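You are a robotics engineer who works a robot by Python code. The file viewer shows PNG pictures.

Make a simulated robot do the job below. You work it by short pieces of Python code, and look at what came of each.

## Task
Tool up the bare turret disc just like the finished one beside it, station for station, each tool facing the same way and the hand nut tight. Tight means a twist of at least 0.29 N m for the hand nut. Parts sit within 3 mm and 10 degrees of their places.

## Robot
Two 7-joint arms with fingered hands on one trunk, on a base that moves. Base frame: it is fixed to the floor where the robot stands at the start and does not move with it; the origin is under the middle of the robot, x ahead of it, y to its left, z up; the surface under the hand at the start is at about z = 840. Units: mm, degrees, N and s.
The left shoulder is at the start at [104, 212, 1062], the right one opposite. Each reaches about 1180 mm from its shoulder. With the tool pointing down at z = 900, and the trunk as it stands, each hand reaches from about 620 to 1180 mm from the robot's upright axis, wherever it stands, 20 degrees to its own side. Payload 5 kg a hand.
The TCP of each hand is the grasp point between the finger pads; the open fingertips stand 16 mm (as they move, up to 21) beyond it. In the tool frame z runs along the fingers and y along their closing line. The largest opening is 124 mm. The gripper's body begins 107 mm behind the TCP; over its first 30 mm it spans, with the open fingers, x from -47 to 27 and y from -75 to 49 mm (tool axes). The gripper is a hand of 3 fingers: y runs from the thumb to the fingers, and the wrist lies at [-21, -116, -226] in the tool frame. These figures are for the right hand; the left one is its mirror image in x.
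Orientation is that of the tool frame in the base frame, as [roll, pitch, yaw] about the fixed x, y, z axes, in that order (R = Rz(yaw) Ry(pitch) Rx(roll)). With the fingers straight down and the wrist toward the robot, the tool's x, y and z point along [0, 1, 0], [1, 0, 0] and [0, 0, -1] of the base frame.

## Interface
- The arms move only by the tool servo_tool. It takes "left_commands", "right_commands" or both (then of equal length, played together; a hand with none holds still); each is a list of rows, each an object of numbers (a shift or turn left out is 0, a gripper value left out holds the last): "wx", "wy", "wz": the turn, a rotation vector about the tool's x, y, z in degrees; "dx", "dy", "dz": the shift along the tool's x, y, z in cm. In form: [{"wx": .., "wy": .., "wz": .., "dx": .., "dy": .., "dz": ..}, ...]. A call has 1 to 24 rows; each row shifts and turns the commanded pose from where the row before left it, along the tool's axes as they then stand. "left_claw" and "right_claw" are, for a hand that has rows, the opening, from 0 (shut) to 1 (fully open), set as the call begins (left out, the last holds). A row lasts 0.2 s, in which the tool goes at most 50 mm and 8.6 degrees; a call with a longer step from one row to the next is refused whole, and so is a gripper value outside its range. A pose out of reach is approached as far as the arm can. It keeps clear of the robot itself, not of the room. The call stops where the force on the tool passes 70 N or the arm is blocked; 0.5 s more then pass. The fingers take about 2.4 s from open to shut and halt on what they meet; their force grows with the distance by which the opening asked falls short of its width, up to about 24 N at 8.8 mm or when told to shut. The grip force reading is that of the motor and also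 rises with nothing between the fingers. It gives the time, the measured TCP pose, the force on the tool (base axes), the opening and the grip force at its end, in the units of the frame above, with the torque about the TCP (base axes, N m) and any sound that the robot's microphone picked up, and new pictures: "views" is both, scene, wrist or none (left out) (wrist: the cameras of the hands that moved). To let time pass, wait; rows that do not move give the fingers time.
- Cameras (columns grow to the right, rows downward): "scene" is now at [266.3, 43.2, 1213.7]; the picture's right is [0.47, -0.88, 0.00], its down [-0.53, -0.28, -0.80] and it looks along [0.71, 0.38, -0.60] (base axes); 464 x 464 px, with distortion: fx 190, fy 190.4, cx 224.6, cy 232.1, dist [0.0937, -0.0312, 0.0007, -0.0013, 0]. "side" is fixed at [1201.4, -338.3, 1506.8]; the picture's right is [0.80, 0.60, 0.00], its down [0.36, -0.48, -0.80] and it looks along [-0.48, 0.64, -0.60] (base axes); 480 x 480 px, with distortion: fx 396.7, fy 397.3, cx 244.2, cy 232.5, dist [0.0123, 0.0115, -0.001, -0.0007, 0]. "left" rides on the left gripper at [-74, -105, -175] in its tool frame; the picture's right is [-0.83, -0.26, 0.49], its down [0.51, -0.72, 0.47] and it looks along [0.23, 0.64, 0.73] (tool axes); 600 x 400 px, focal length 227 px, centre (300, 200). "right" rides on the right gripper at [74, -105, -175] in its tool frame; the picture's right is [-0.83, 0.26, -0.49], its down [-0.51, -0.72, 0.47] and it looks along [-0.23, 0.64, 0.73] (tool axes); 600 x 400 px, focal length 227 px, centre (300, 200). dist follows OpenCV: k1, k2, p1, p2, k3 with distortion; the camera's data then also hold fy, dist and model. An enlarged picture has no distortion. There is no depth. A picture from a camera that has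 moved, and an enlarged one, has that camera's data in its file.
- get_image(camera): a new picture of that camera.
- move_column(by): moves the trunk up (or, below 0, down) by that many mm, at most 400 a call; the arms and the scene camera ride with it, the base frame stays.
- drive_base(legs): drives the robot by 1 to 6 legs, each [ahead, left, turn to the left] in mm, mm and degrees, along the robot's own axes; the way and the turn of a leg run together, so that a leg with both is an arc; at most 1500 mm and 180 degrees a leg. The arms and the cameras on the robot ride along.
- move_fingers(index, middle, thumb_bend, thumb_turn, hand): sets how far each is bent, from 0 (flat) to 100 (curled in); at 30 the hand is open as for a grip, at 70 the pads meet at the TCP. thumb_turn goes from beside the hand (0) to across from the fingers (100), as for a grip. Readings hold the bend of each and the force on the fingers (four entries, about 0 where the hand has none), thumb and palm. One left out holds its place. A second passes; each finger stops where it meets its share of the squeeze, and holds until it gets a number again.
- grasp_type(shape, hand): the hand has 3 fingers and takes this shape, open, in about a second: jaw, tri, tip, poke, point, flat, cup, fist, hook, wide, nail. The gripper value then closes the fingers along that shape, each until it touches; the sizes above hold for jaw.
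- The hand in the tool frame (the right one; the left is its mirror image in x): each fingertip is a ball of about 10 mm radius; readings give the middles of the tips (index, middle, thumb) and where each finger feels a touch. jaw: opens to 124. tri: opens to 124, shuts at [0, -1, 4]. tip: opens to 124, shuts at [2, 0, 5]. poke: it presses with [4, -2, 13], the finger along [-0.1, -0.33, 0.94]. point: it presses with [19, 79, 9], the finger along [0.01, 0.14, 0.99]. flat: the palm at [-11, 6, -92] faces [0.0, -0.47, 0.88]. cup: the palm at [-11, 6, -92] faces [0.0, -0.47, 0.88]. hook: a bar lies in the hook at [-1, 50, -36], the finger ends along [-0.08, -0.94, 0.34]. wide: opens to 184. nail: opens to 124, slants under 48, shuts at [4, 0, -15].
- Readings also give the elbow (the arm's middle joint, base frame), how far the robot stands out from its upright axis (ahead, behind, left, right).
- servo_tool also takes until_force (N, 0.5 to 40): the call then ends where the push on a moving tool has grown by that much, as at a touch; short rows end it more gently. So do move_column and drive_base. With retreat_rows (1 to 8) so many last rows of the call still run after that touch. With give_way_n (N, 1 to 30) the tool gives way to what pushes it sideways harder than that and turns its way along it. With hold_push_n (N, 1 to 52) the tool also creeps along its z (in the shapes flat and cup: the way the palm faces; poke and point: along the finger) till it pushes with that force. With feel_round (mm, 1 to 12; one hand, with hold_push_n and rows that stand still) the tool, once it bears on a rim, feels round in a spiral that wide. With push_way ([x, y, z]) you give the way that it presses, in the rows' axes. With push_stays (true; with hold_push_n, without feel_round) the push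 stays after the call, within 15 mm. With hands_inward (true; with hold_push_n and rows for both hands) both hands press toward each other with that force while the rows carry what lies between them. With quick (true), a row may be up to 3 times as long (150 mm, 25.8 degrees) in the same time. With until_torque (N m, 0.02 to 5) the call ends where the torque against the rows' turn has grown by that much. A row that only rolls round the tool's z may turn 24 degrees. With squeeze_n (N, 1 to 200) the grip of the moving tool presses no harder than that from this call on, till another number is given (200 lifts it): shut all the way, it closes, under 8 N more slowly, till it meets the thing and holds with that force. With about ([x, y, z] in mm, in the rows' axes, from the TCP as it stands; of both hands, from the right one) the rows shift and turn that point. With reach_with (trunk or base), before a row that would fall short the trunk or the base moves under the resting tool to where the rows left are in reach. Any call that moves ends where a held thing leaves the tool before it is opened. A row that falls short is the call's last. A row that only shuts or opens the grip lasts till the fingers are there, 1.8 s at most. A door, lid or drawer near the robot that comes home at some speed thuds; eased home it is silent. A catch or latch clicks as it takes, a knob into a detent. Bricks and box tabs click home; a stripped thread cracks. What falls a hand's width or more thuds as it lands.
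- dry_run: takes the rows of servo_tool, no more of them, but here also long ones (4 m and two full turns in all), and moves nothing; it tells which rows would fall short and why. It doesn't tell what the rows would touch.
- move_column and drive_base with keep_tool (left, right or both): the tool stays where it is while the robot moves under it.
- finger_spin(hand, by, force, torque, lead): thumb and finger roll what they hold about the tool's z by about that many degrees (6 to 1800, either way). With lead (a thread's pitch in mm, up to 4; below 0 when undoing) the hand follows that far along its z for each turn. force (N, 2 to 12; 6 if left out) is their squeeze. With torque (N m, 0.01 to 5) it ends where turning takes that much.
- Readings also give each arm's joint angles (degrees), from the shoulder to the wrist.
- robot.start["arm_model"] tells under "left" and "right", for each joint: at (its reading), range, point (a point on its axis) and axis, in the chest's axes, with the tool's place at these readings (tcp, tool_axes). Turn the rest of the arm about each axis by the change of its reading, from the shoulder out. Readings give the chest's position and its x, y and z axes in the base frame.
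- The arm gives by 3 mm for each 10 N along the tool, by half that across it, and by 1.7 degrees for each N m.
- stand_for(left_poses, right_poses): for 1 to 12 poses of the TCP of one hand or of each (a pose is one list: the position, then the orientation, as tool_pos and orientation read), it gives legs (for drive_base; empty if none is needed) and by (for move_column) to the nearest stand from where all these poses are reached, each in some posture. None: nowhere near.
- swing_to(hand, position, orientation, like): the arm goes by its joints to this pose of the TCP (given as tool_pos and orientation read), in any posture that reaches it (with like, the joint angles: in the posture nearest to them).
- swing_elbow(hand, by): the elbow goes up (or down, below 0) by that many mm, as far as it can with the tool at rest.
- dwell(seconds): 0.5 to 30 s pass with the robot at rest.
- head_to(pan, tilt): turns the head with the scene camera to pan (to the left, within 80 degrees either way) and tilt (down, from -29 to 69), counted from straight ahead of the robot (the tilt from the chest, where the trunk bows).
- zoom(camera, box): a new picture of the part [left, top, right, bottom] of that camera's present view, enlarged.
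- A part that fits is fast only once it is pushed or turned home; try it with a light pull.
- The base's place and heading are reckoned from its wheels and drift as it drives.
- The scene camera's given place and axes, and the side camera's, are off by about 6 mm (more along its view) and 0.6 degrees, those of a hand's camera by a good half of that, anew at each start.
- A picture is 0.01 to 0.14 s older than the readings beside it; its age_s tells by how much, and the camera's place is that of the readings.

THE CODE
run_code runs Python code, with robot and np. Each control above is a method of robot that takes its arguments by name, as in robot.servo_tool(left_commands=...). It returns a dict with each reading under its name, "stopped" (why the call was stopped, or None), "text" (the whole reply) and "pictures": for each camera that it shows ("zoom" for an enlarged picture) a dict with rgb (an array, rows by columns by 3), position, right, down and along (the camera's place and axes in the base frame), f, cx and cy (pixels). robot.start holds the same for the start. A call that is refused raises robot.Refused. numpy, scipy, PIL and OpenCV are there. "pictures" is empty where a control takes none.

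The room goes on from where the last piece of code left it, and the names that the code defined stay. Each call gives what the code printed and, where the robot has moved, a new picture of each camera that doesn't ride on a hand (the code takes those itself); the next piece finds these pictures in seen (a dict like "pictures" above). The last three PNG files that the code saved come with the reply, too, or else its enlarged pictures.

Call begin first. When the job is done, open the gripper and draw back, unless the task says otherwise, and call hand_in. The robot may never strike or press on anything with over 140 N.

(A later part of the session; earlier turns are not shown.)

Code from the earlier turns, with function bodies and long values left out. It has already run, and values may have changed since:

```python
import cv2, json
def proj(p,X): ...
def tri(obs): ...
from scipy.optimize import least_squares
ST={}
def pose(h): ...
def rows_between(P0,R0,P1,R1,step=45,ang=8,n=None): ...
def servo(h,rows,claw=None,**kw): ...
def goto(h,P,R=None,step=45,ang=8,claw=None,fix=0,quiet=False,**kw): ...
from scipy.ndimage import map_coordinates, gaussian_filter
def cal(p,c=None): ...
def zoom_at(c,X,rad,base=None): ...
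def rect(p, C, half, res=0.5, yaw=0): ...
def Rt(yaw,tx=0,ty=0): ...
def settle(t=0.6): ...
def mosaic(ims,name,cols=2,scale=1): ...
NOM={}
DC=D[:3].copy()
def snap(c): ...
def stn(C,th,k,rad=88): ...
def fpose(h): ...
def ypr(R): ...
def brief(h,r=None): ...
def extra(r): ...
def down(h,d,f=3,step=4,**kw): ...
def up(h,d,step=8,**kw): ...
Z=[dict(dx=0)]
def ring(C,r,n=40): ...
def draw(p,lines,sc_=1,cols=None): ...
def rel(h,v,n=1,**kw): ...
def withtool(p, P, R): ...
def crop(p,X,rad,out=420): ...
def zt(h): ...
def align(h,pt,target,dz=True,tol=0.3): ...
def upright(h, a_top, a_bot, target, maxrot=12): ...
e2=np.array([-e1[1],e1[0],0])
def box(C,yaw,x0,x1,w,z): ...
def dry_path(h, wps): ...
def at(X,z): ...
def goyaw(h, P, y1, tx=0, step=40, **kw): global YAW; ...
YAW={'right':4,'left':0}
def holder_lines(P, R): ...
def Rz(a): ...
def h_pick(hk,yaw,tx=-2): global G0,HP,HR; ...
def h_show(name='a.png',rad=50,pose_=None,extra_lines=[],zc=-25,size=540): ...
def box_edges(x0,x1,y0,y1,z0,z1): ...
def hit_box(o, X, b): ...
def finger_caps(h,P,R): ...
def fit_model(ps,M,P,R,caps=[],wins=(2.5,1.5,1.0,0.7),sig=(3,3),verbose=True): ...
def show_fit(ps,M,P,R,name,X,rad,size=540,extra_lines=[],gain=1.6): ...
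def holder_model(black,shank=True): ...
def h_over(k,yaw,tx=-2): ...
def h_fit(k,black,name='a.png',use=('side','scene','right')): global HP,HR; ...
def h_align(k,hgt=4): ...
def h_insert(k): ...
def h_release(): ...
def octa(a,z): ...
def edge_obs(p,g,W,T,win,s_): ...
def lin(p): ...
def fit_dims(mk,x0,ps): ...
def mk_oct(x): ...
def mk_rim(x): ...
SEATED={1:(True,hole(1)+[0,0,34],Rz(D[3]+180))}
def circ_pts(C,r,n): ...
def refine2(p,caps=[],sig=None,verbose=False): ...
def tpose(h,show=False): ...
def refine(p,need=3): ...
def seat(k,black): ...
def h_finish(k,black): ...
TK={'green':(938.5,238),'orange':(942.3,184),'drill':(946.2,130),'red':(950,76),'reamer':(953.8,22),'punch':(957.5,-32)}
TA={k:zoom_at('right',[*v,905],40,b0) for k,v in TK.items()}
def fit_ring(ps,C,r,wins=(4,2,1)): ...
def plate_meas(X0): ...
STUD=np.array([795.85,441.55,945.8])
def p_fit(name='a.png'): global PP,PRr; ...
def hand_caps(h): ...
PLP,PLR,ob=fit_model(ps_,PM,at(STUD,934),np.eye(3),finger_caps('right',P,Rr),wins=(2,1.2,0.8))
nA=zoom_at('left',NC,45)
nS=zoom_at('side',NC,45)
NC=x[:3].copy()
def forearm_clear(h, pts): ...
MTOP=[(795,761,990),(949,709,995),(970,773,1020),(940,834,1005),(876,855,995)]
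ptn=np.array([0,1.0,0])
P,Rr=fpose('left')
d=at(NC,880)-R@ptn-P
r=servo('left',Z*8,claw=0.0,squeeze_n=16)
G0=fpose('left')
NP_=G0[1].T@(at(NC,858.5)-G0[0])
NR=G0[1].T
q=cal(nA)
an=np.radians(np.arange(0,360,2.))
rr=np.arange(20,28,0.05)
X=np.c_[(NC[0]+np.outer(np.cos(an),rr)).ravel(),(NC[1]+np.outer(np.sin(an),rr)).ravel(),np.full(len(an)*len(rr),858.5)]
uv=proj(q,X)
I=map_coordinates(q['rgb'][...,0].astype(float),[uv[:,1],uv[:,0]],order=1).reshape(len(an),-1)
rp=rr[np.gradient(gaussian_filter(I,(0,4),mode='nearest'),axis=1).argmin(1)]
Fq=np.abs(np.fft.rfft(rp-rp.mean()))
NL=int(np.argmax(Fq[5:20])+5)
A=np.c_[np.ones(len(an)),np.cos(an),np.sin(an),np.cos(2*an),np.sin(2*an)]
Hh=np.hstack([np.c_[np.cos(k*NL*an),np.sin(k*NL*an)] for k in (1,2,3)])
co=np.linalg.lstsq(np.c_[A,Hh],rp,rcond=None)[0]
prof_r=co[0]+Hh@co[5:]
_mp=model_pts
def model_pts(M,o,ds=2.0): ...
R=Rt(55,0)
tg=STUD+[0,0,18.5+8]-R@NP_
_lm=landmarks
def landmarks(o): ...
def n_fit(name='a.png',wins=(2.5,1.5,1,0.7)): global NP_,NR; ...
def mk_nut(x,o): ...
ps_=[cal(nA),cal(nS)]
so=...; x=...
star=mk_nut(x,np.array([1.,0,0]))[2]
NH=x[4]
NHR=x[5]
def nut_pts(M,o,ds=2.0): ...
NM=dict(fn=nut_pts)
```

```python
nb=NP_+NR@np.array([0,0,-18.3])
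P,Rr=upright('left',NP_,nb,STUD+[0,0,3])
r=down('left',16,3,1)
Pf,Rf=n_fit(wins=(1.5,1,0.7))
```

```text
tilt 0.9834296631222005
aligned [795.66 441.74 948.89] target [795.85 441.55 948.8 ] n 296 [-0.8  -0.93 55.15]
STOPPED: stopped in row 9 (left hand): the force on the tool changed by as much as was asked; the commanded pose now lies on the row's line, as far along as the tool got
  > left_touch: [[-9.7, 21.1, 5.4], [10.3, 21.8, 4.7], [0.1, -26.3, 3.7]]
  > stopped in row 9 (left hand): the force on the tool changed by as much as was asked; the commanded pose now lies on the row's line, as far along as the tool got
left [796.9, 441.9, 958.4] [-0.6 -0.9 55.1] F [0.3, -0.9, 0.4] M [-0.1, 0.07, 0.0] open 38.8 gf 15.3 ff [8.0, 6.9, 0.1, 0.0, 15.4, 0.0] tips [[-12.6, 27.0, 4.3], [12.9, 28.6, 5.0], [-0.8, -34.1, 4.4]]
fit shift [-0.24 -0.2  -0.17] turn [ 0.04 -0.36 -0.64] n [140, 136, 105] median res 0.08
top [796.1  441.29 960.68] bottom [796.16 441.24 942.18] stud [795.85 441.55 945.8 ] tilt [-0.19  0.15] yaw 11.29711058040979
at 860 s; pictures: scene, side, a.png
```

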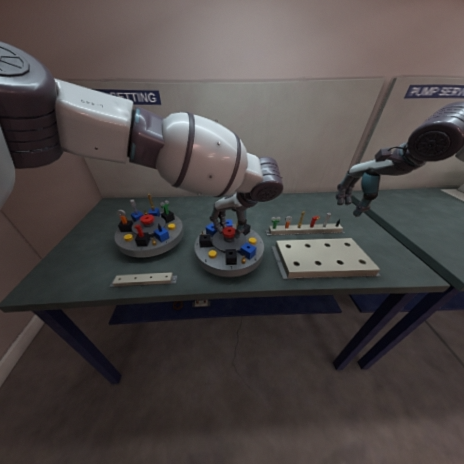

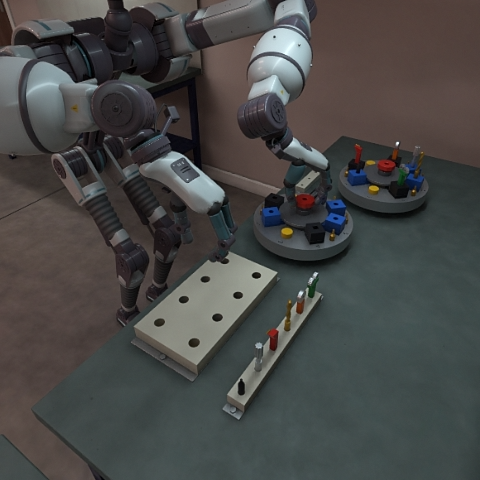

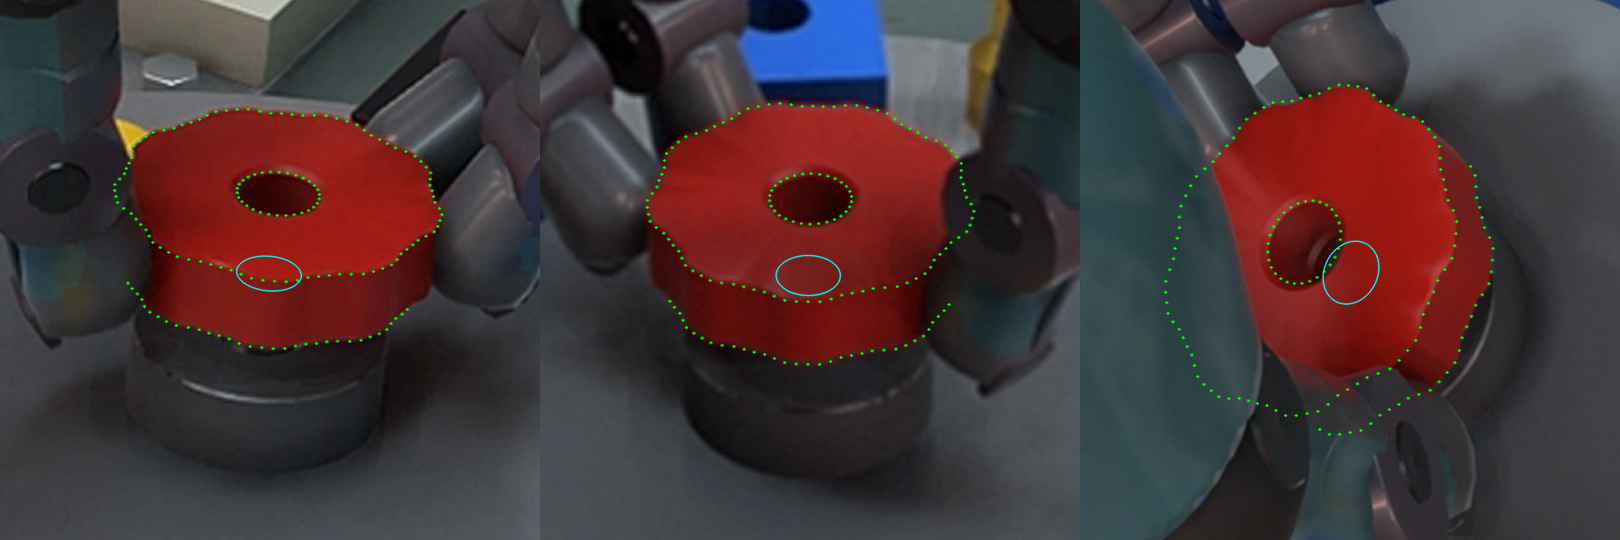

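```python
def turn(h,deg,about,per=5,**kw):
    # deg>0: clockwise seen from above
    R=pose(h)[1];n=int(np.ceil(abs(deg)/per));w=R.T@np.array([0,0,-deg/n])
    r=servo(h,[dict(wx=float(w[0]),wy=float(w[1]),wz=float(w[2]))]*n,about=[float(a) for a in about],**kw)
    y=ypr(pose(h)[1])[2];YAW[h]=y+360*np.round((YAW[h]-deg*0.5-y)/360)
    for l in r['text'].split('\n'):
        if 'heard' in l: print('  >>',l)
    return r
r=servo('left',Z*3,hold_push_n=3);brief('left')
for i in range(2):
    r=turn('left',90,NP_,hold_push_n=3,until_torque=0.25);brief('left')
    if r['stopped']: break
settle()
Pf,Rf=n_fit(wins=(2,1.5,1,0.7))
```

```text
left [796.9, 442.0, 958.3] [-0.6 -0.7 55.2] F [0.0, -2.9, 2.4] M [-0.15, 0.08, 0.0] open 38.8 gf 15.9 ff [8.0, 6.5, 0.0, 0.0, 16.0, 0.1] tips [[-12.6, 27.0, 4.3], [12.9, 28.6, 5.0], [-0.8, -34.1, 4.4]]
left [797.0, 441.7, 957.7] [ -0.5  -1.2 -34.9] F [-1.6, -3.2, 2.2] M [0.03, 0.06, 0.02] open 39.1 gf 15.2 ff [9.6, 7.8, 0.1, 0.1, 16.3, 0.1] tips [[-12.1, 28.4, 5.0], [12.9, 28.6, 5.0], [-0.3, -32.8, 4.9]]
left [793.3, 442.6, 957.0] [  -0.4   -1.2 -124.9] F [-0.4, 0.8, 2.4] M [0.02, 0.0, 0.0] open 39.2 gf 15.9 ff [9.1, 8.6, 0.1, 0.0, 15.8, 0.1] tips [[-12.9, 27.8, 4.9], [12.9, 28.6, 5.0], [-0.3, -32.8, 4.9]]
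fit shift [-0.22 -0.44  0.37] turn [-0.33 -0.45  0.73] n [123, 112, 106] median res 0.08
top [796.23 441.35 959.83] bottom [796.4  441.39 941.33] stud [795.85 441.55 945.8 ] tilt [-0.5  -0.11] yaw -167.87329890868014
at 869 s; pictures: scene, side, a.png
```

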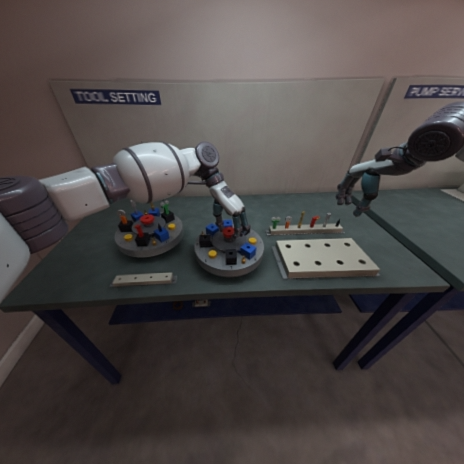

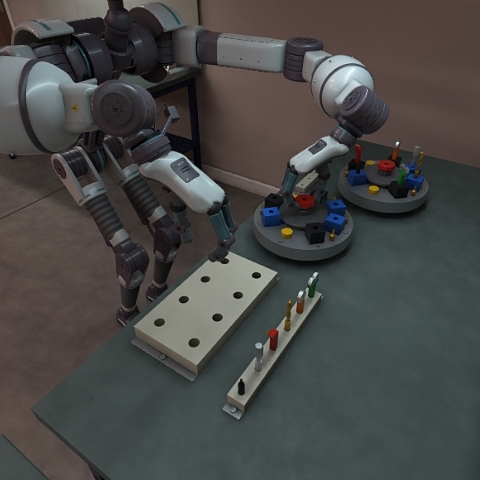

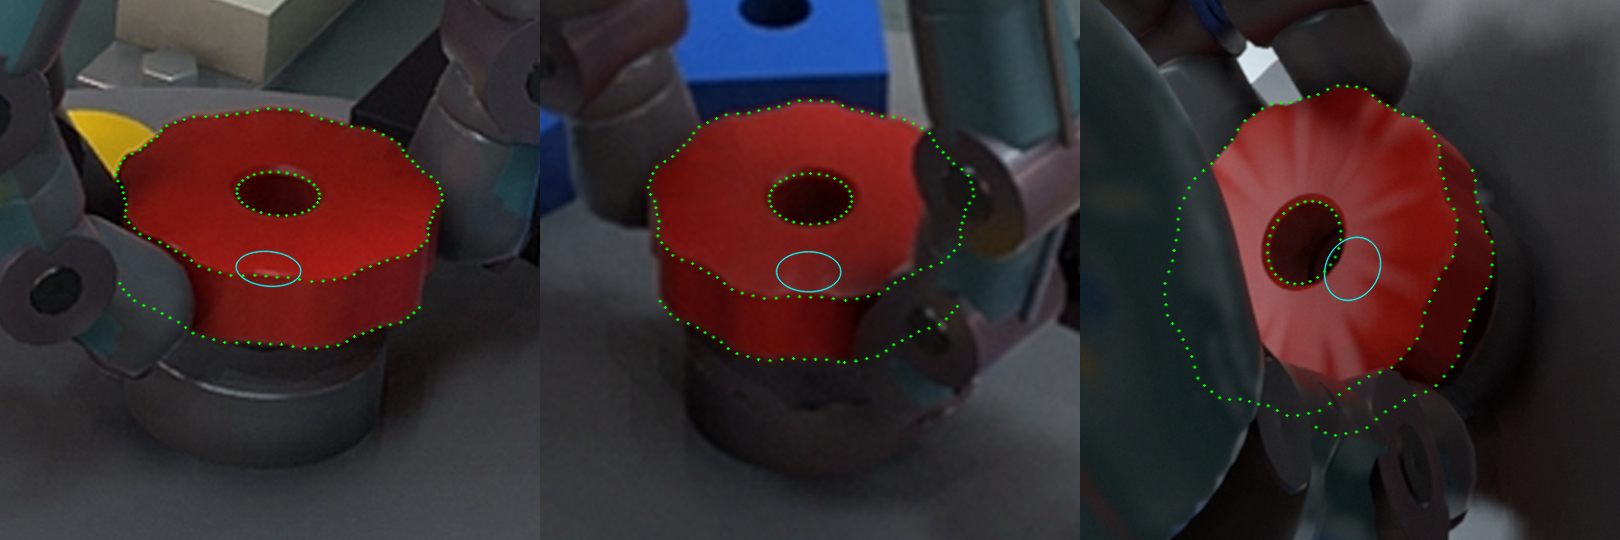

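```python
def n_regrip(yaw=55,sq=16):
    global NP_,NR
    servo('left',Z*2,claw=0.52)
    R=Rt(yaw,0);tg=np.array([STUD[0],STUD[1],Pf[2]-1.5])-R@np.array([0,0.0,0])
    goyaw('left',tg,yaw,0);settle(0.5)
    align('left',np.zeros(3),tg,tol=0.6)
    servo('left',Z*4,claw=0.0,squeeze_n=sq)
    P,Rr,n=tpose('left');NP_=Rr.T@(Pf-P);NR=Rr.T@Rf
def n_stroke(lim=0.22):
    r=servo('left',Z*2,hold_push_n=2)
    for i in range(2):
        r=turn('left',90,NP_,per=6,hold_push_n=2,until_torque=lim);print('   yaw',round(YAW['left']),'z',zt('left'),'F',ST['left_wrist_force'],'M',ST['left_moment'])
        if r['stopped']: return True
    return False
for k in range(4):
    n_regrip()
    st=n_stroke();settle(0.5)
    Pf,Rf=n_fit(wins=(2,1.5,1,0.7))
    if st: break
```

```text
aligned [795.48 441.96 958.72] target [795.85 441.55 958.33] n 263 [ 0.07  0.11 54.57]
   yaw -35 z 957.7 F [-4.2, -0.8, 1.7] M [-0.03, -0.02, 0.08]
   yaw -125 z 957.2 F [-4.2, 0.3, 3.2] M [-0.05, 0.03, 0.07]
fit shift [-0.59  0.09  0.08] turn [ 0.17 -1.06  0.15] n [119, 114, 103] median res 0.07
top [796.25 441.36 958.97] bottom [796.41 441.43 940.47] stud [795.85 441.55 945.8 ] tilt [-0.47 -0.23] yaw 12.62730340329511
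aligned [796.1  441.37 957.97] target [795.85 441.55 957.47] n 259 [-0.12 -0.15 54.7 ]
   yaw -35 z 955.7 F [-0.9, -2.1, 1.9] M [-0.03, 0.0, 0.05]
   yaw -125 z 955.3 F [-2.9, 0.7, 1.6] M [-0.03, 0.02, 0.02]
fit shift [-0.31  0.22  0.23] turn [-0.01 -1.   -0.25] n [121, 115, 104] median res 0.09
top [796.24 441.31 958.06] bottom [796.4  441.36 939.56] stud [795.85 441.55 945.8 ] tilt [-0.52 -0.13] yaw -167.1091562525982
aligned [795.45 441.6  956.55] target [795.85 441.55 956.56] n 266 [-0.29 -0.11 54.52]
   yaw -35 z 956.0 F [-2.3, 0.9, 2.2] M [0.01, -0.01, 0.06]
   yaw -125 z 955.6 F [-5.3, 2.8, 2.4] M [0.05, 0.01, 0.02]
fit shift [-0.48  0.4   0.31] turn [ 0.46 -1.26  1.18] n [117, 117, 105] median res 0.09
top [796.24 441.34 957.21] bottom [796.39 441.42 938.71] stud [795.85 441.55 945.8 ] tilt [-0.46 -0.25] yaw 14.313979452652207
aligned [796.33 441.14 955.52] target [795.85 441.55 955.71] n 249 [ 0.08  0.2  54.95]
   yaw -35 z 955.3 F [-0.2, 0.6, 2.2] M [0.01, 0.0, 0.05]
   yaw -125 z 955.0 F [-2.4, 1.9, 2.3] M [0.01, 0.03, 0.04]
fit shift [-0.08  0.39  0.37] turn [ 0.53 -1.07 -1.31] n [121, 113, 107] median res 0.09
top [796.27 441.33 956.33] bottom [796.42 441.36 937.83] stud [795.85 441.55 945.8 ] tilt [-0.47 -0.1 ] yaw -167.01351954973197
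at 952 s; pictures: scene, side, a.png
```

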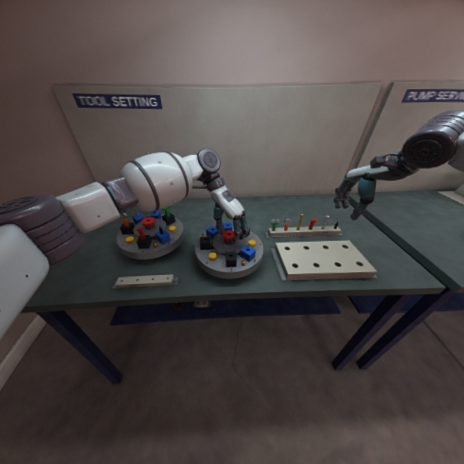

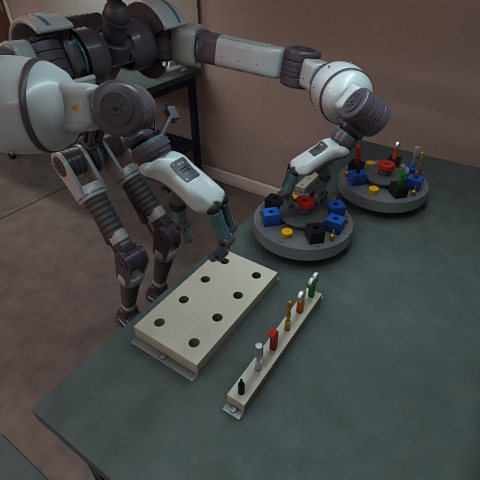

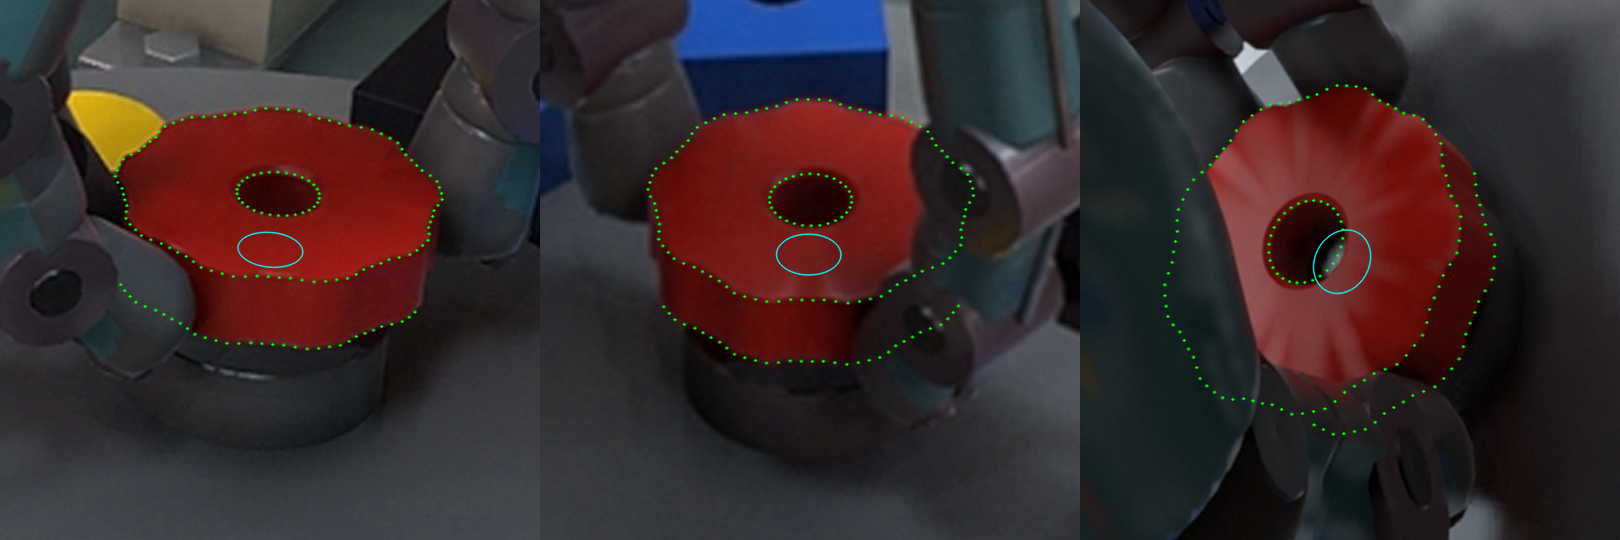

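```python
print(forearm_clear('left',MTOP),ST['chest position'],ST['left_joint angles'])
def n_stroke(lim=0.2):
    r=servo('left',Z*2,hold_push_n=2)
    for i in range(2):
        r=turn('left',90,NP_,per=4,hold_push_n=2,until_torque=lim);print('   yaw',round(YAW['left']),'z',zt('left'),'F',ST['left_wrist_force'],'M',ST['left_moment'])
        if r['stopped']: return True
    return False
for k in range(4):
    n_regrip(sq=20)
    st=n_stroke();settle(0.5)
    Pf,Rf=n_fit(wins=(2,1.5,1,0.7))
    if st: break
print(forearm_clear('left',MTOP),ST['chest position'],ST['left_joint angles'])
```

```text
(array([ 539.8,  808.8, 1161.2]), array([ 879.47,  526.93, 1179.81]), [220, 259, 292, 322, 306]) [74.1, 441.1, 1226.5] [111.3, 22.7, -81.3, 68.3, 118.4, -86.5, -81.1]
aligned [795.93 441.22 954.13] target [795.85 441.55 954.83] n 259 [-0.37 -0.15 55.1 ]
   yaw -35 z 952.0 F [1.6, -0.6, 1.4] M [-0.03, 0.04, 0.02]
   yaw -125 z 952.8 F [-0.1, 1.0, 2.0] M [0.05, 0.0, 0.06]
fit shift [0.29 0.44 0.16] turn [ 0.2  -1.53  0.27] n [119, 113, 99] median res 0.09
top [796.27 441.29 955.46] bottom [796.45 441.34 936.96] stud [795.85 441.55 945.8 ] tilt [-0.55 -0.16] yaw 13.348170951888768
aligned [795.69 441.9  953.64] target [795.85 441.55 953.96] n 258 [-0.08  0.22 54.86]
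   yaw -35 z 953.1 F [-3.5, -1.9, 2.7] M [-0.06, 0.04, 0.06]
   yaw -125 z 952.7 F [-3.3, 1.2, 1.2] M [-0.03, 0.02, 0.07]
fit shift [-0.4   0.2  -0.14] turn [ 0.32 -0.94 -0.43] n [120, 114, 110] median res 0.08
top [796.21 441.36 954.56] bottom [796.36 441.42 936.06] stud [795.85 441.55 945.8 ] tilt [-0.47 -0.18] yaw -166.86635753723843
aligned [796.25 441.93 952.66] target [795.85 441.55 953.06] n 269 [ 0.15 -0.04 54.98]
   yaw -35 z 953.2 F [-0.7, 0.6, 1.2] M [0.04, 0.04, 0.04]
   yaw -124 z 950.8 F [-0.5, 2.7, 1.4] M [-0.01, 0.04, 0.07]
fit shift [0.06 0.68 0.06] turn [ 0.01 -1.34 -0.37] n [121, 116, 103] median res 0.08
top [796.22 441.37 953.73] bottom [796.36 441.42 935.23] stud [795.85 441.55 945.8 ] tilt [-0.42 -0.14] yaw 13.32347470640466
aligned [795.74 441.41 952.17] target [795.85 441.55 952.23] n 249 [ 0.04 -0.25 54.85]
STOPPED: stopped in row 12 (left hand): the torque grew by the amount asked; the commanded pose is now the measured one
   yaw 14 z 951.7 F [0.5, -0.1, -0.1] M [0.02, 0.01, 0.18]
fit shift [-0.03 -0.07 -0.05] turn [ 0.08  0.36 -0.45] n [132, 63, 104] median res 0.09
top [796.06 441.39 953.48] bottom [796.1  441.37 934.98] stud [795.85 441.55 945.8 ] tilt [-0.13  0.06] yaw -27.96407939107877
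(array([ 527.9,  848.9, 1239.5]), array([ 678.34,  433.48, 1177.6 ]), [314, 404, 432, 437, 400]) [74.6, 440.7, 1225.6] [122.6, 27.6, -99.4, 103.2, 54.0, -82.8, 93.7]
at 1040 s; pictures: scene, side, a.png
```

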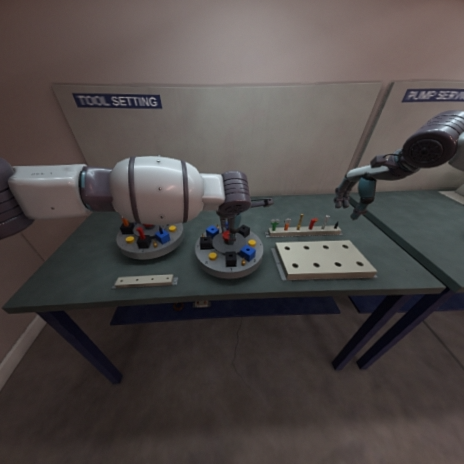

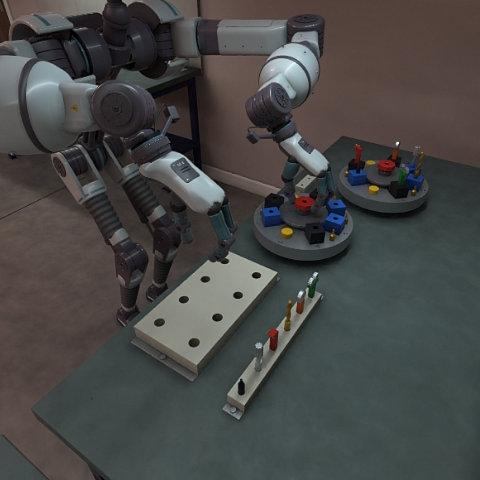

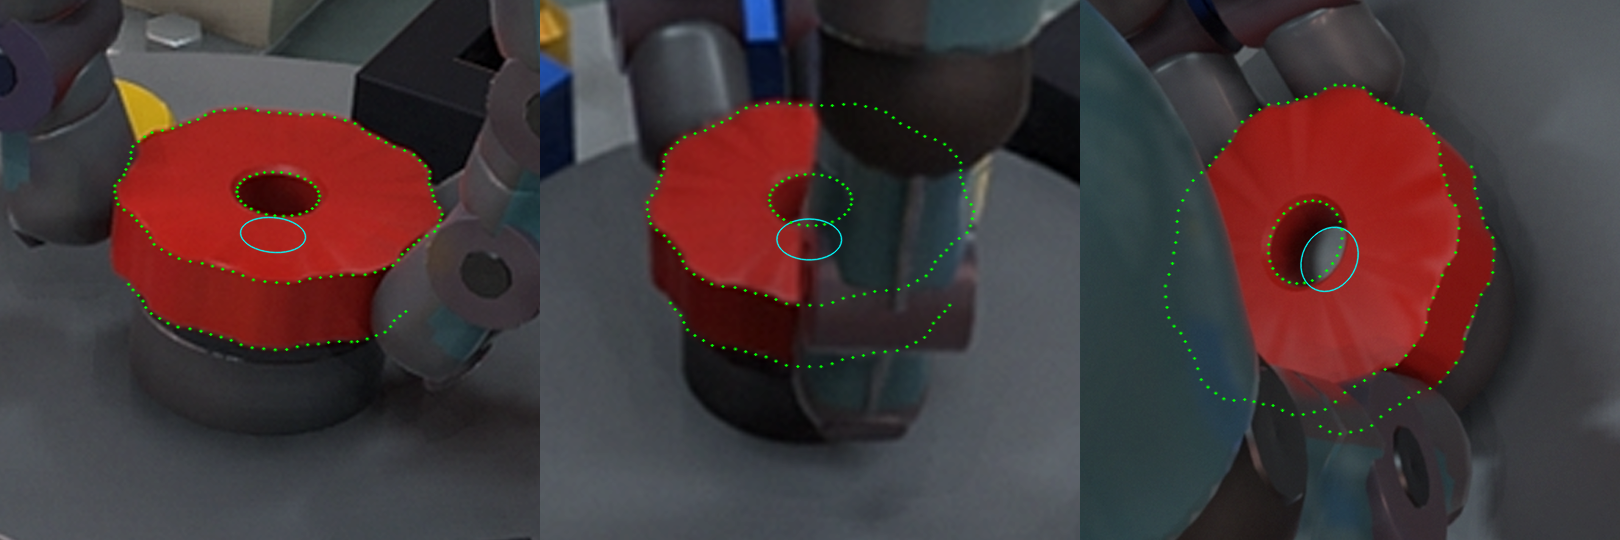

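```python
def torque(n=3):
    v=[]
    for i in range(n):
        settle(0.5);P,Rr=pose('left');r_=P-np.array([STUD[0],STUD[1],P[2]]);F=np.array(ST['left_mean force'])
        v.append(ST['left_moment'][2]+np.cross(r_/1000,F)[2])
    return float(np.mean(v))
print(torque())
for i in range(16):
    r=turn('left',3,NP_,per=1,until_torque=0.2)
    t=torque(2);print(round(YAW['left'],1),round(t,3),ST['left_wrist_force'],ST['left_finger forces'])
    if t>0.44 or 'heard' in r['text']: break
Pf,Rf=n_fit(wins=(2,1.5,1,0.7))
```

```text
0.14962016666666667
11.0 0.25 [0.2, 0.3, 0.0] [10.3, 11.4, 0.1, 0.0, 19.8, 0.0]
8.3 0.27 [-0.7, -0.4, -0.5] [9.4, 10.3, 0.0, 0.1, 19.1, 0.0]
5.3 0.305 [-0.3, -0.4, 0.2] [9.1, 11.2, 0.1, 0.0, 19.0, 0.1]
2.2 0.33 [0.5, -0.4, -0.2] [9.1, 11.2, 0.0, 0.0, 19.5, 0.1]
-0.9 0.32 [0.0, -0.6, -0.9] [9.4, 11.5, 0.0, 0.1, 20.1, 0.0]
-4.0 0.365 [-0.5, -0.1, 0.7] [9.4, 11.7, 0.0, 0.1, 20.0, 0.1]
-7.0 0.375 [-0.2, -0.9, 0.1] [9.4, 11.4, 0.0, 0.0, 20.1, 0.0]
-9.8 0.404 [1.4, -0.5, 1.0] [9.5, 11.7, 0.1, 0.0, 19.5, 0.0]
-12.7 0.426 [-0.6, 0.3, 1.2] [8.8, 11.9, 0.0, 0.1, 20.0, 0.0]
-15.6 0.478 [-2.0, 0.8, -0.6] [8.4, 11.1, 0.1, 0.1, 20.8, 0.0]
fit shift [-0.11 -0.09 -0.33] turn [-0.81  0.31  3.1 ] n [103, 63, 104] median res 0.08
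top [796.06 441.6  953.27] bottom [795.98 441.4  934.77] stud [795.85 441.55 945.8 ] tilt [0.24 0.64] yaw -54.31511551945315
at 1060 s; pictures: scene, side, a.png
```

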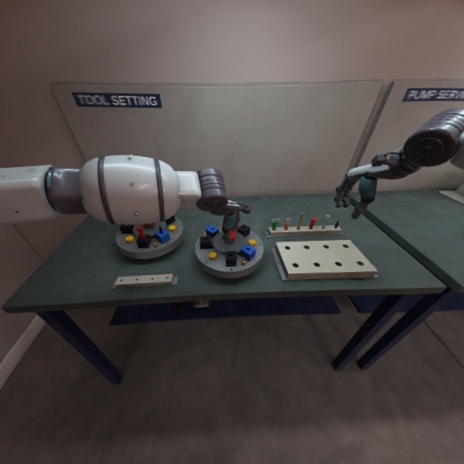

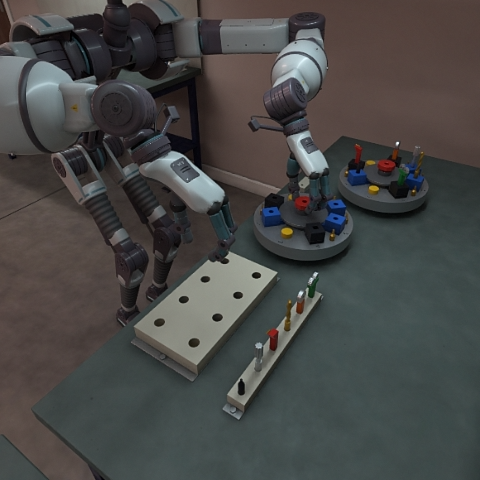

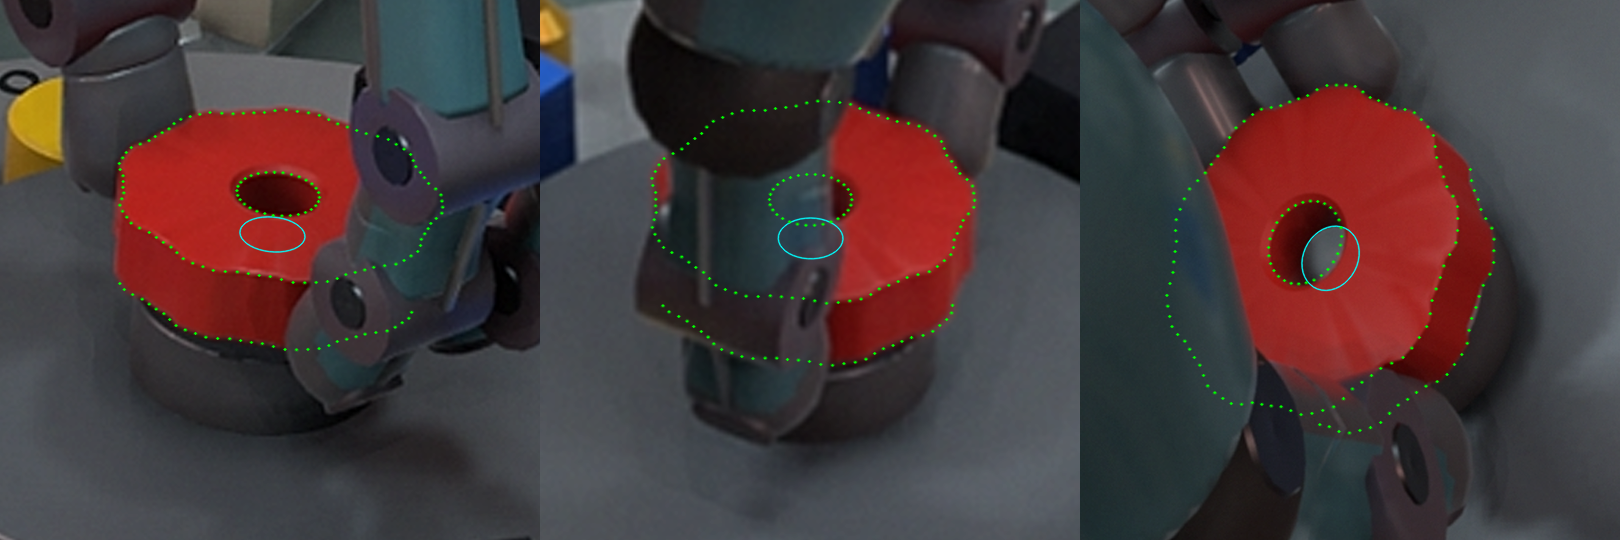

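```python
NUT0=(Pf.copy(),Rf.copy())
servo('left',Z*2,claw=0.52);brief('left');up('left',20,5)
goto('left',at(pose('left')[0],1100),None,step=20,quiet=True)
MC=np.array([883.0,767.0,899.8])
def mst(k,z=933.8): return at(stn(MC,183.9,k),z)
MV={}
def cam_over(h,X,yaw,zt_):
    R=Rt(yaw);P=np.array([X[0],X[1],0])-R@NOM[h][0];P[2]=zt_;return P
for nm,X,yaw,ks in [('a',mst(4),30,(4,5,6,7)),('b',(mst(6)+mst(5))/2,50,(5,6,7,4)),('c',mst(7),40,(7,6,1,5))]:
    P=cam_over('left',X,yaw,1085);t=dry_path('left',[(P,yaw)])
    if not t.startswith('every'): print(nm,P,t);continue
    goyaw('left',P,yaw,0,claw=0.1);settle();b0=snap('left')
    for k in ks: MV[nm,k]=zoom_at('left',mst(k,975),30,b0)
ims=[]
for (nm,k),p in MV.items():
    q=crop(p,mst(k,975),32,400);im=np.clip(q['rgb']*1.4,0,255).astype(np.uint8);cv2.putText(im,'%s %d'%(nm,k),(5,25),0,0.8,(255,255,0),2);ims.append(im)
mosaic(ims,'a.png',4)
```

```text
left [796.6, 442.1, 951.8] [ -0.3  -0.6 -16.4] F [-0.2, -0.1, -0.5] M [0.01, 0.02, 0.0] open 64.6 gf 0.1 ff [0.0, 0.1, 0.0, 0.0, 0.0, 0.0] tips [[-13.0, 41.1, 4.5], [12.8, 42.3, 4.9], [0.3, -43.6, 3.8]]
at 1073 s; pictures: scene, side, a.png
```

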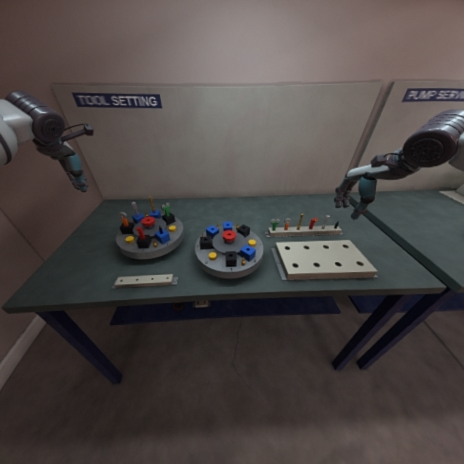

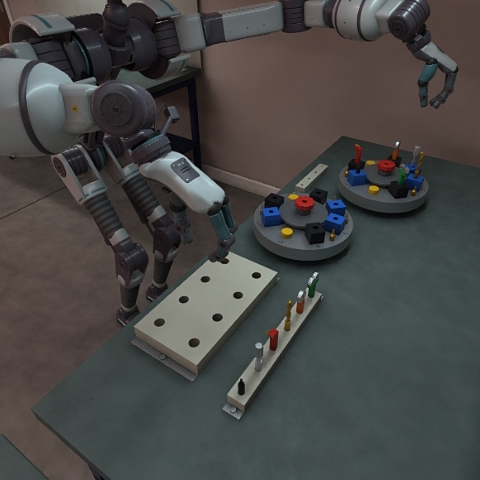

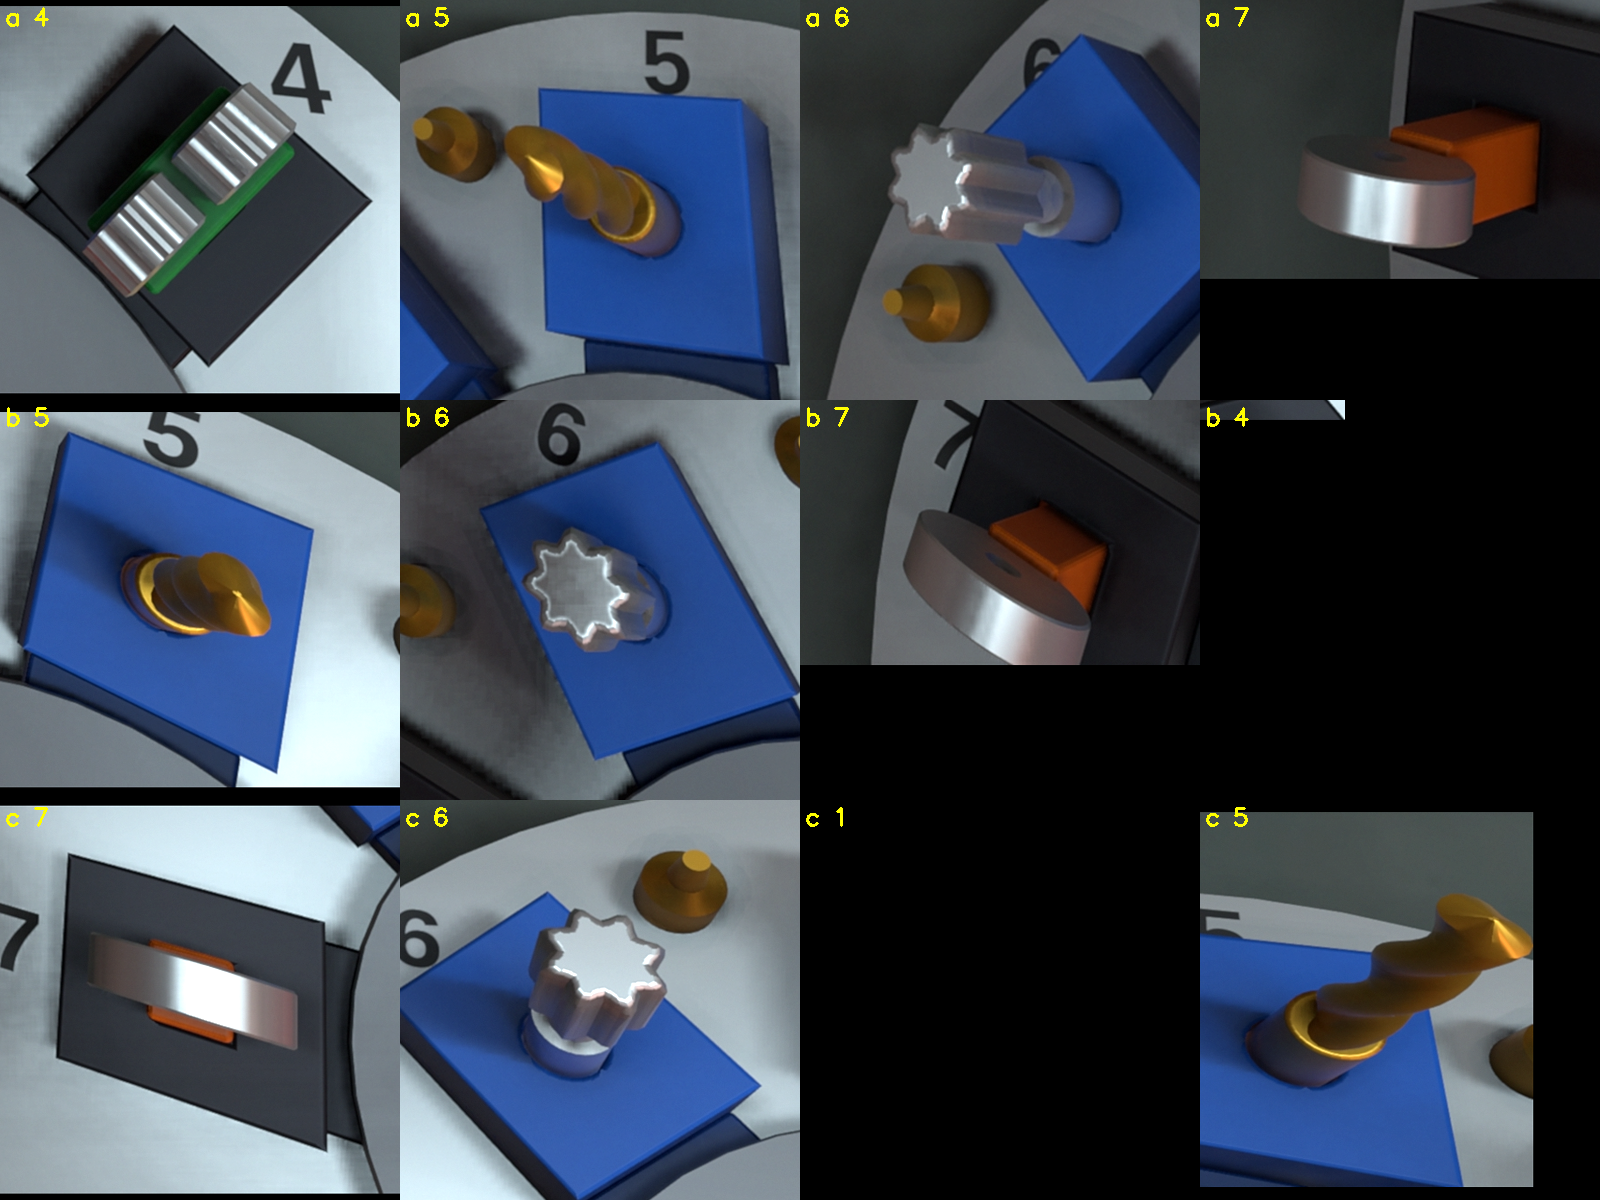

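```python
goyaw('left',[720,900,1130],0,0)
ims=[]
def lab(im,t):
    im=np.clip(im*1.3,0,255).astype(np.uint8);cv2.putText(im,t,(5,22),0,0.7,(255,255,0),2);n=im.shape[0];cv2.line(im,(n//2,0),(n//2,n),(0,255,0),1);cv2.line(im,(0,n//2),(n,n//2),(0,255,0),1);return im
# heights: drill tip and reamer top
def px(q,p,u,v): return (q,u,v)
c_a5=crop(MV['a',5],mst(5,975),32,400);c_b5=crop(MV['b',5],mst(5,975),32,400);c_c5=crop(MV['c',5],mst(5,975),32,400)
DT,e=tri([(c_a5,537-400,166),(c_b5,239,595-400),(c_c5,1496-1200,925-800)]);print('model drill tip',DT,e,mst(5))
c_a6=crop(MV['a',6],mst(6,975),32,400);c_b6=crop(MV['b',6],mst(6,975),32,400);c_c6=crop(MV['c',6],mst(6,975),32,400)
RT,e=tri([(c_a6,929-800,181),(c_b6,576-400,588-400),(c_c6,604-400,957-800)]);print('model reamer top',RT,e,mst(6))
sK={k:zoom_at('side',[*v,900],45) for k,v in TK.items()};cK={k:zoom_at('scene',[*v,900],45) for k,v in TK.items()}
ims=[]
for d in (sK,cK):
    for k,v in TK.items():
        q=crop(d[k],[*v,905],55,300);q['rgb']=np.clip(q['rgb']*1.4,0,255)
        ims.append(draw(q,[np.array([[*v,z],[v[0],v[1]+0.01,z]]) for z in (860,)]+[ring([*v,z],8) for z in (860,900,940)]))
mosaic(ims,'a.png',6)
```

```text
model drill tip [ 971.38  773.59 1011.9 ] [0.3, 0.6, 0.4] [970.8  772.99 933.8 ]
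model reamer top [941.74 834.48 998.95] [0.3, 0.6, 0.4] [940.85 833.31 933.8 ]
at 1075 s; pictures: scene, side, a.png
```

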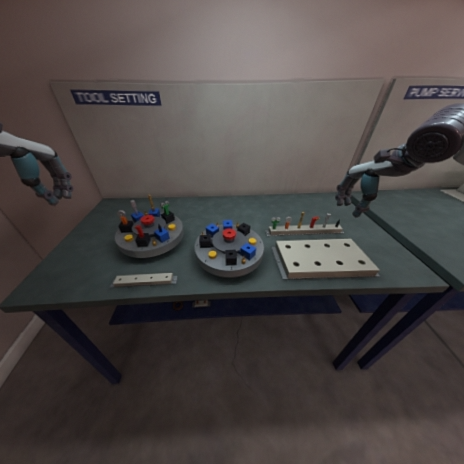

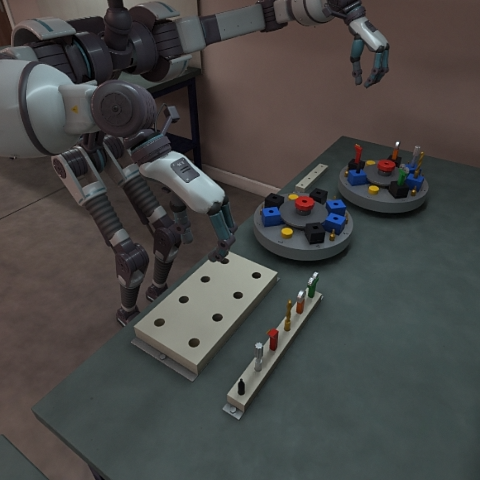

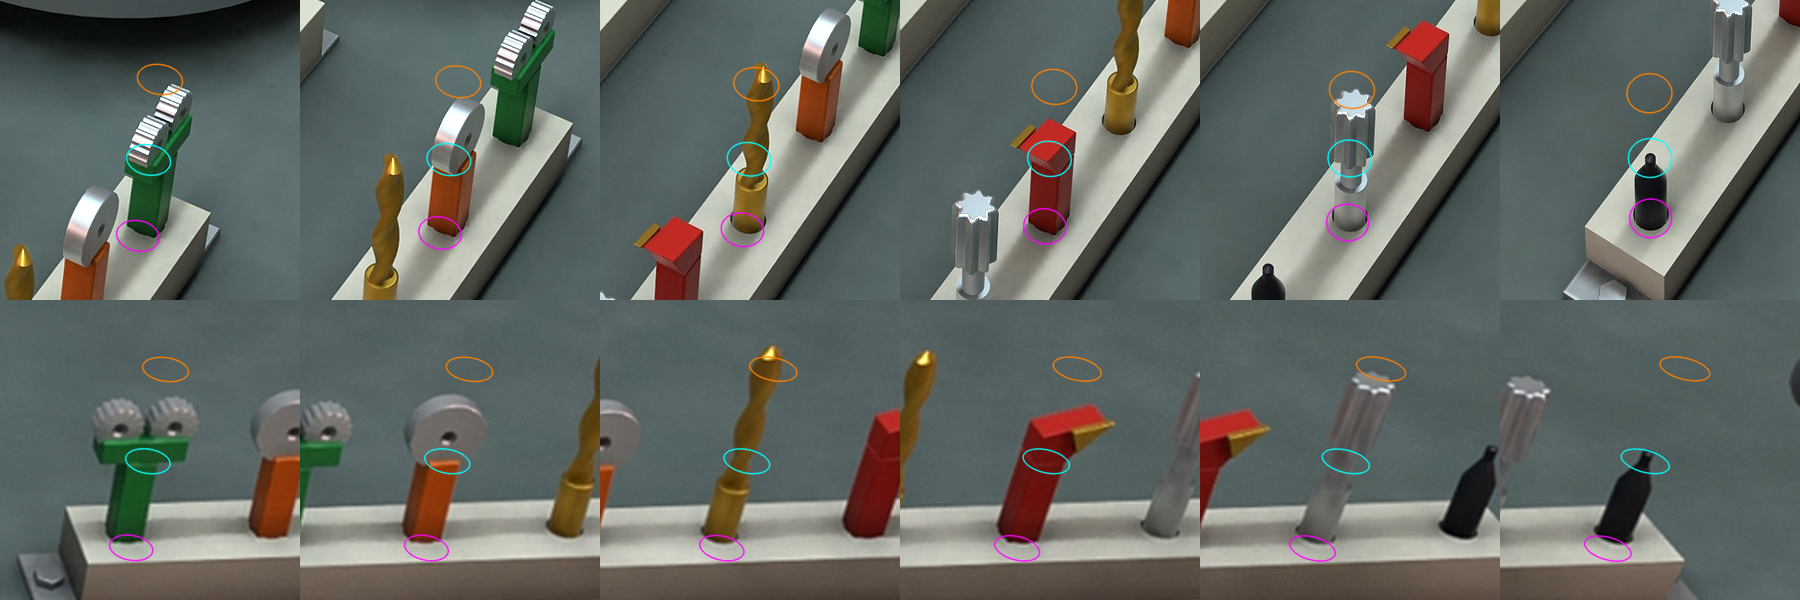

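```python
cs_=lambda k: crop(sK[k],[*TK[k],905],55,300)
cc_=lambda k: crop(cK[k],[*TK[k],905],55,300)
dT,e=tri([(cal(TA['drill']),322,154),(cs_('drill'),763-600,66)]);print('drill',dT,e)
rT,e=tri([(cal(TA['reamer']),358,193),(cs_('reamer'),1353-1200,104)]);print('reamer',rT,e)
pT,e=tri([(cal(TA['punch']),303,194),(cs_('punch'),1650-1500,158)]);print('punch',pT,e)
print(dT-rT,rT-pT)
ims=[lab(rect(TA['drill'],dT-[0,0,4],14,0.07,274),'rack drill'),lab(rect(MV['b',5],DT-[0,0,4],14,0.07,3.9),'model drill b'),lab(rect(MV['a',5],DT-[0,0,4],14,0.07,3.9),'model drill a'),
     lab(rect(TA['reamer'],rT,14,0.07,274),'rack reamer'),lab(rect(MV['b',6],RT,14,0.07,48.9),'model reamer b'),lab(rect(MV['c',6],RT,14,0.07,48.9),'model reamer c')]
mosaic(ims,'a.png',3)
```

```text
drill [947.73 131.07 949.1 ] [0.1, 0.1]
reamer [954.98  21.01 933.67] [0.3, 0.3]
punch [959.03 -33.44 902.77] [0.2, 0.2]
[ -7.25 110.06  15.43] [-4.05 54.45 30.9 ]
at 1075 s; pictures: a.png
```

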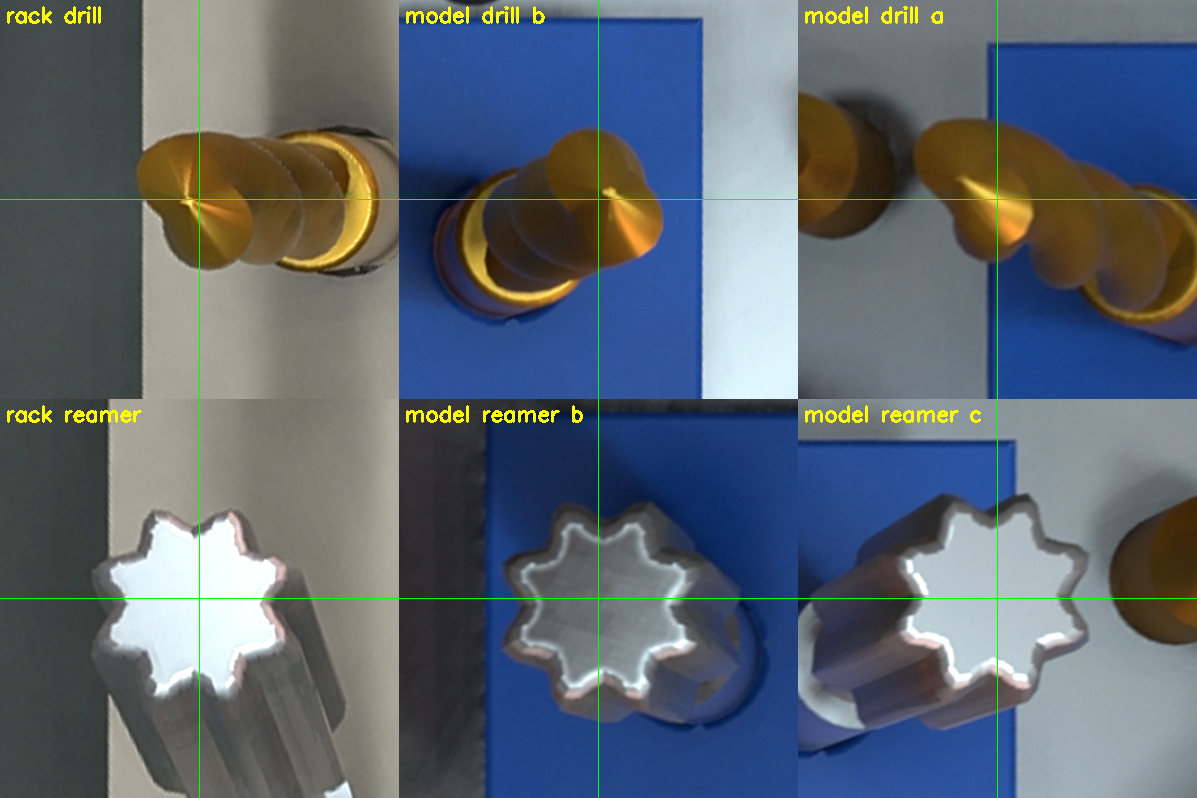

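```python
DR=np.array([947.6,131.1,866.])
TP={k:DR+e2*55.07*i for k,i in dict(green=2,orange=1,drill=0,red=-1,reamer=-2,punch=-3).items()}
RK=Rz(273.9)
def vring(c,r,y,n=24):
    a=np.linspace(0,2*np.pi,n+1);pts=[(c[0]+r*np.cos(t),y,c[1]+r*np.sin(t)) for t in a];return list(zip(pts[:-1],pts[1:]))
def polylines(M):
    L=[]
    for b in M.get('boxes',[]): L+=[np.array([a,c],float) for a,c,_ in box_edges(*b)]
    L+=[np.array([a,c],float) for a,c in M.get('lines',[])]
    L+=[ring([0,0,z],r) for r,z,_ in M.get('rings',[])]
    return L
TM={'red':dict(boxes=[(-6,6,-6,6,0,37),(-6,14,-6,6,50,50.1)]),
    'green':dict(boxes=[(-6,6,-6,6,0,34),(-17,17,-6,6,34,42)]),
    'orange':dict(boxes=[(-6,6,-6,6,0,35)],lines=vring((0,48),14,-3.5)+vring((0,48),14,3.5))}
ims=[]
for src in (sK,TA,cK):
  for k in TM:
    q=crop(src[k],TP[k]+[0,0,30],42,460);q['rgb']=np.clip(q['rgb']*1.5,0,255)
    ims.append(draw(q,[TP[k]+l@RK.T for l in polylines(TM[k])],cols=[(0,255,255)]))
mosaic(ims,'a.png',3)
```

```text
at 1075 s; pictures: a.png
```

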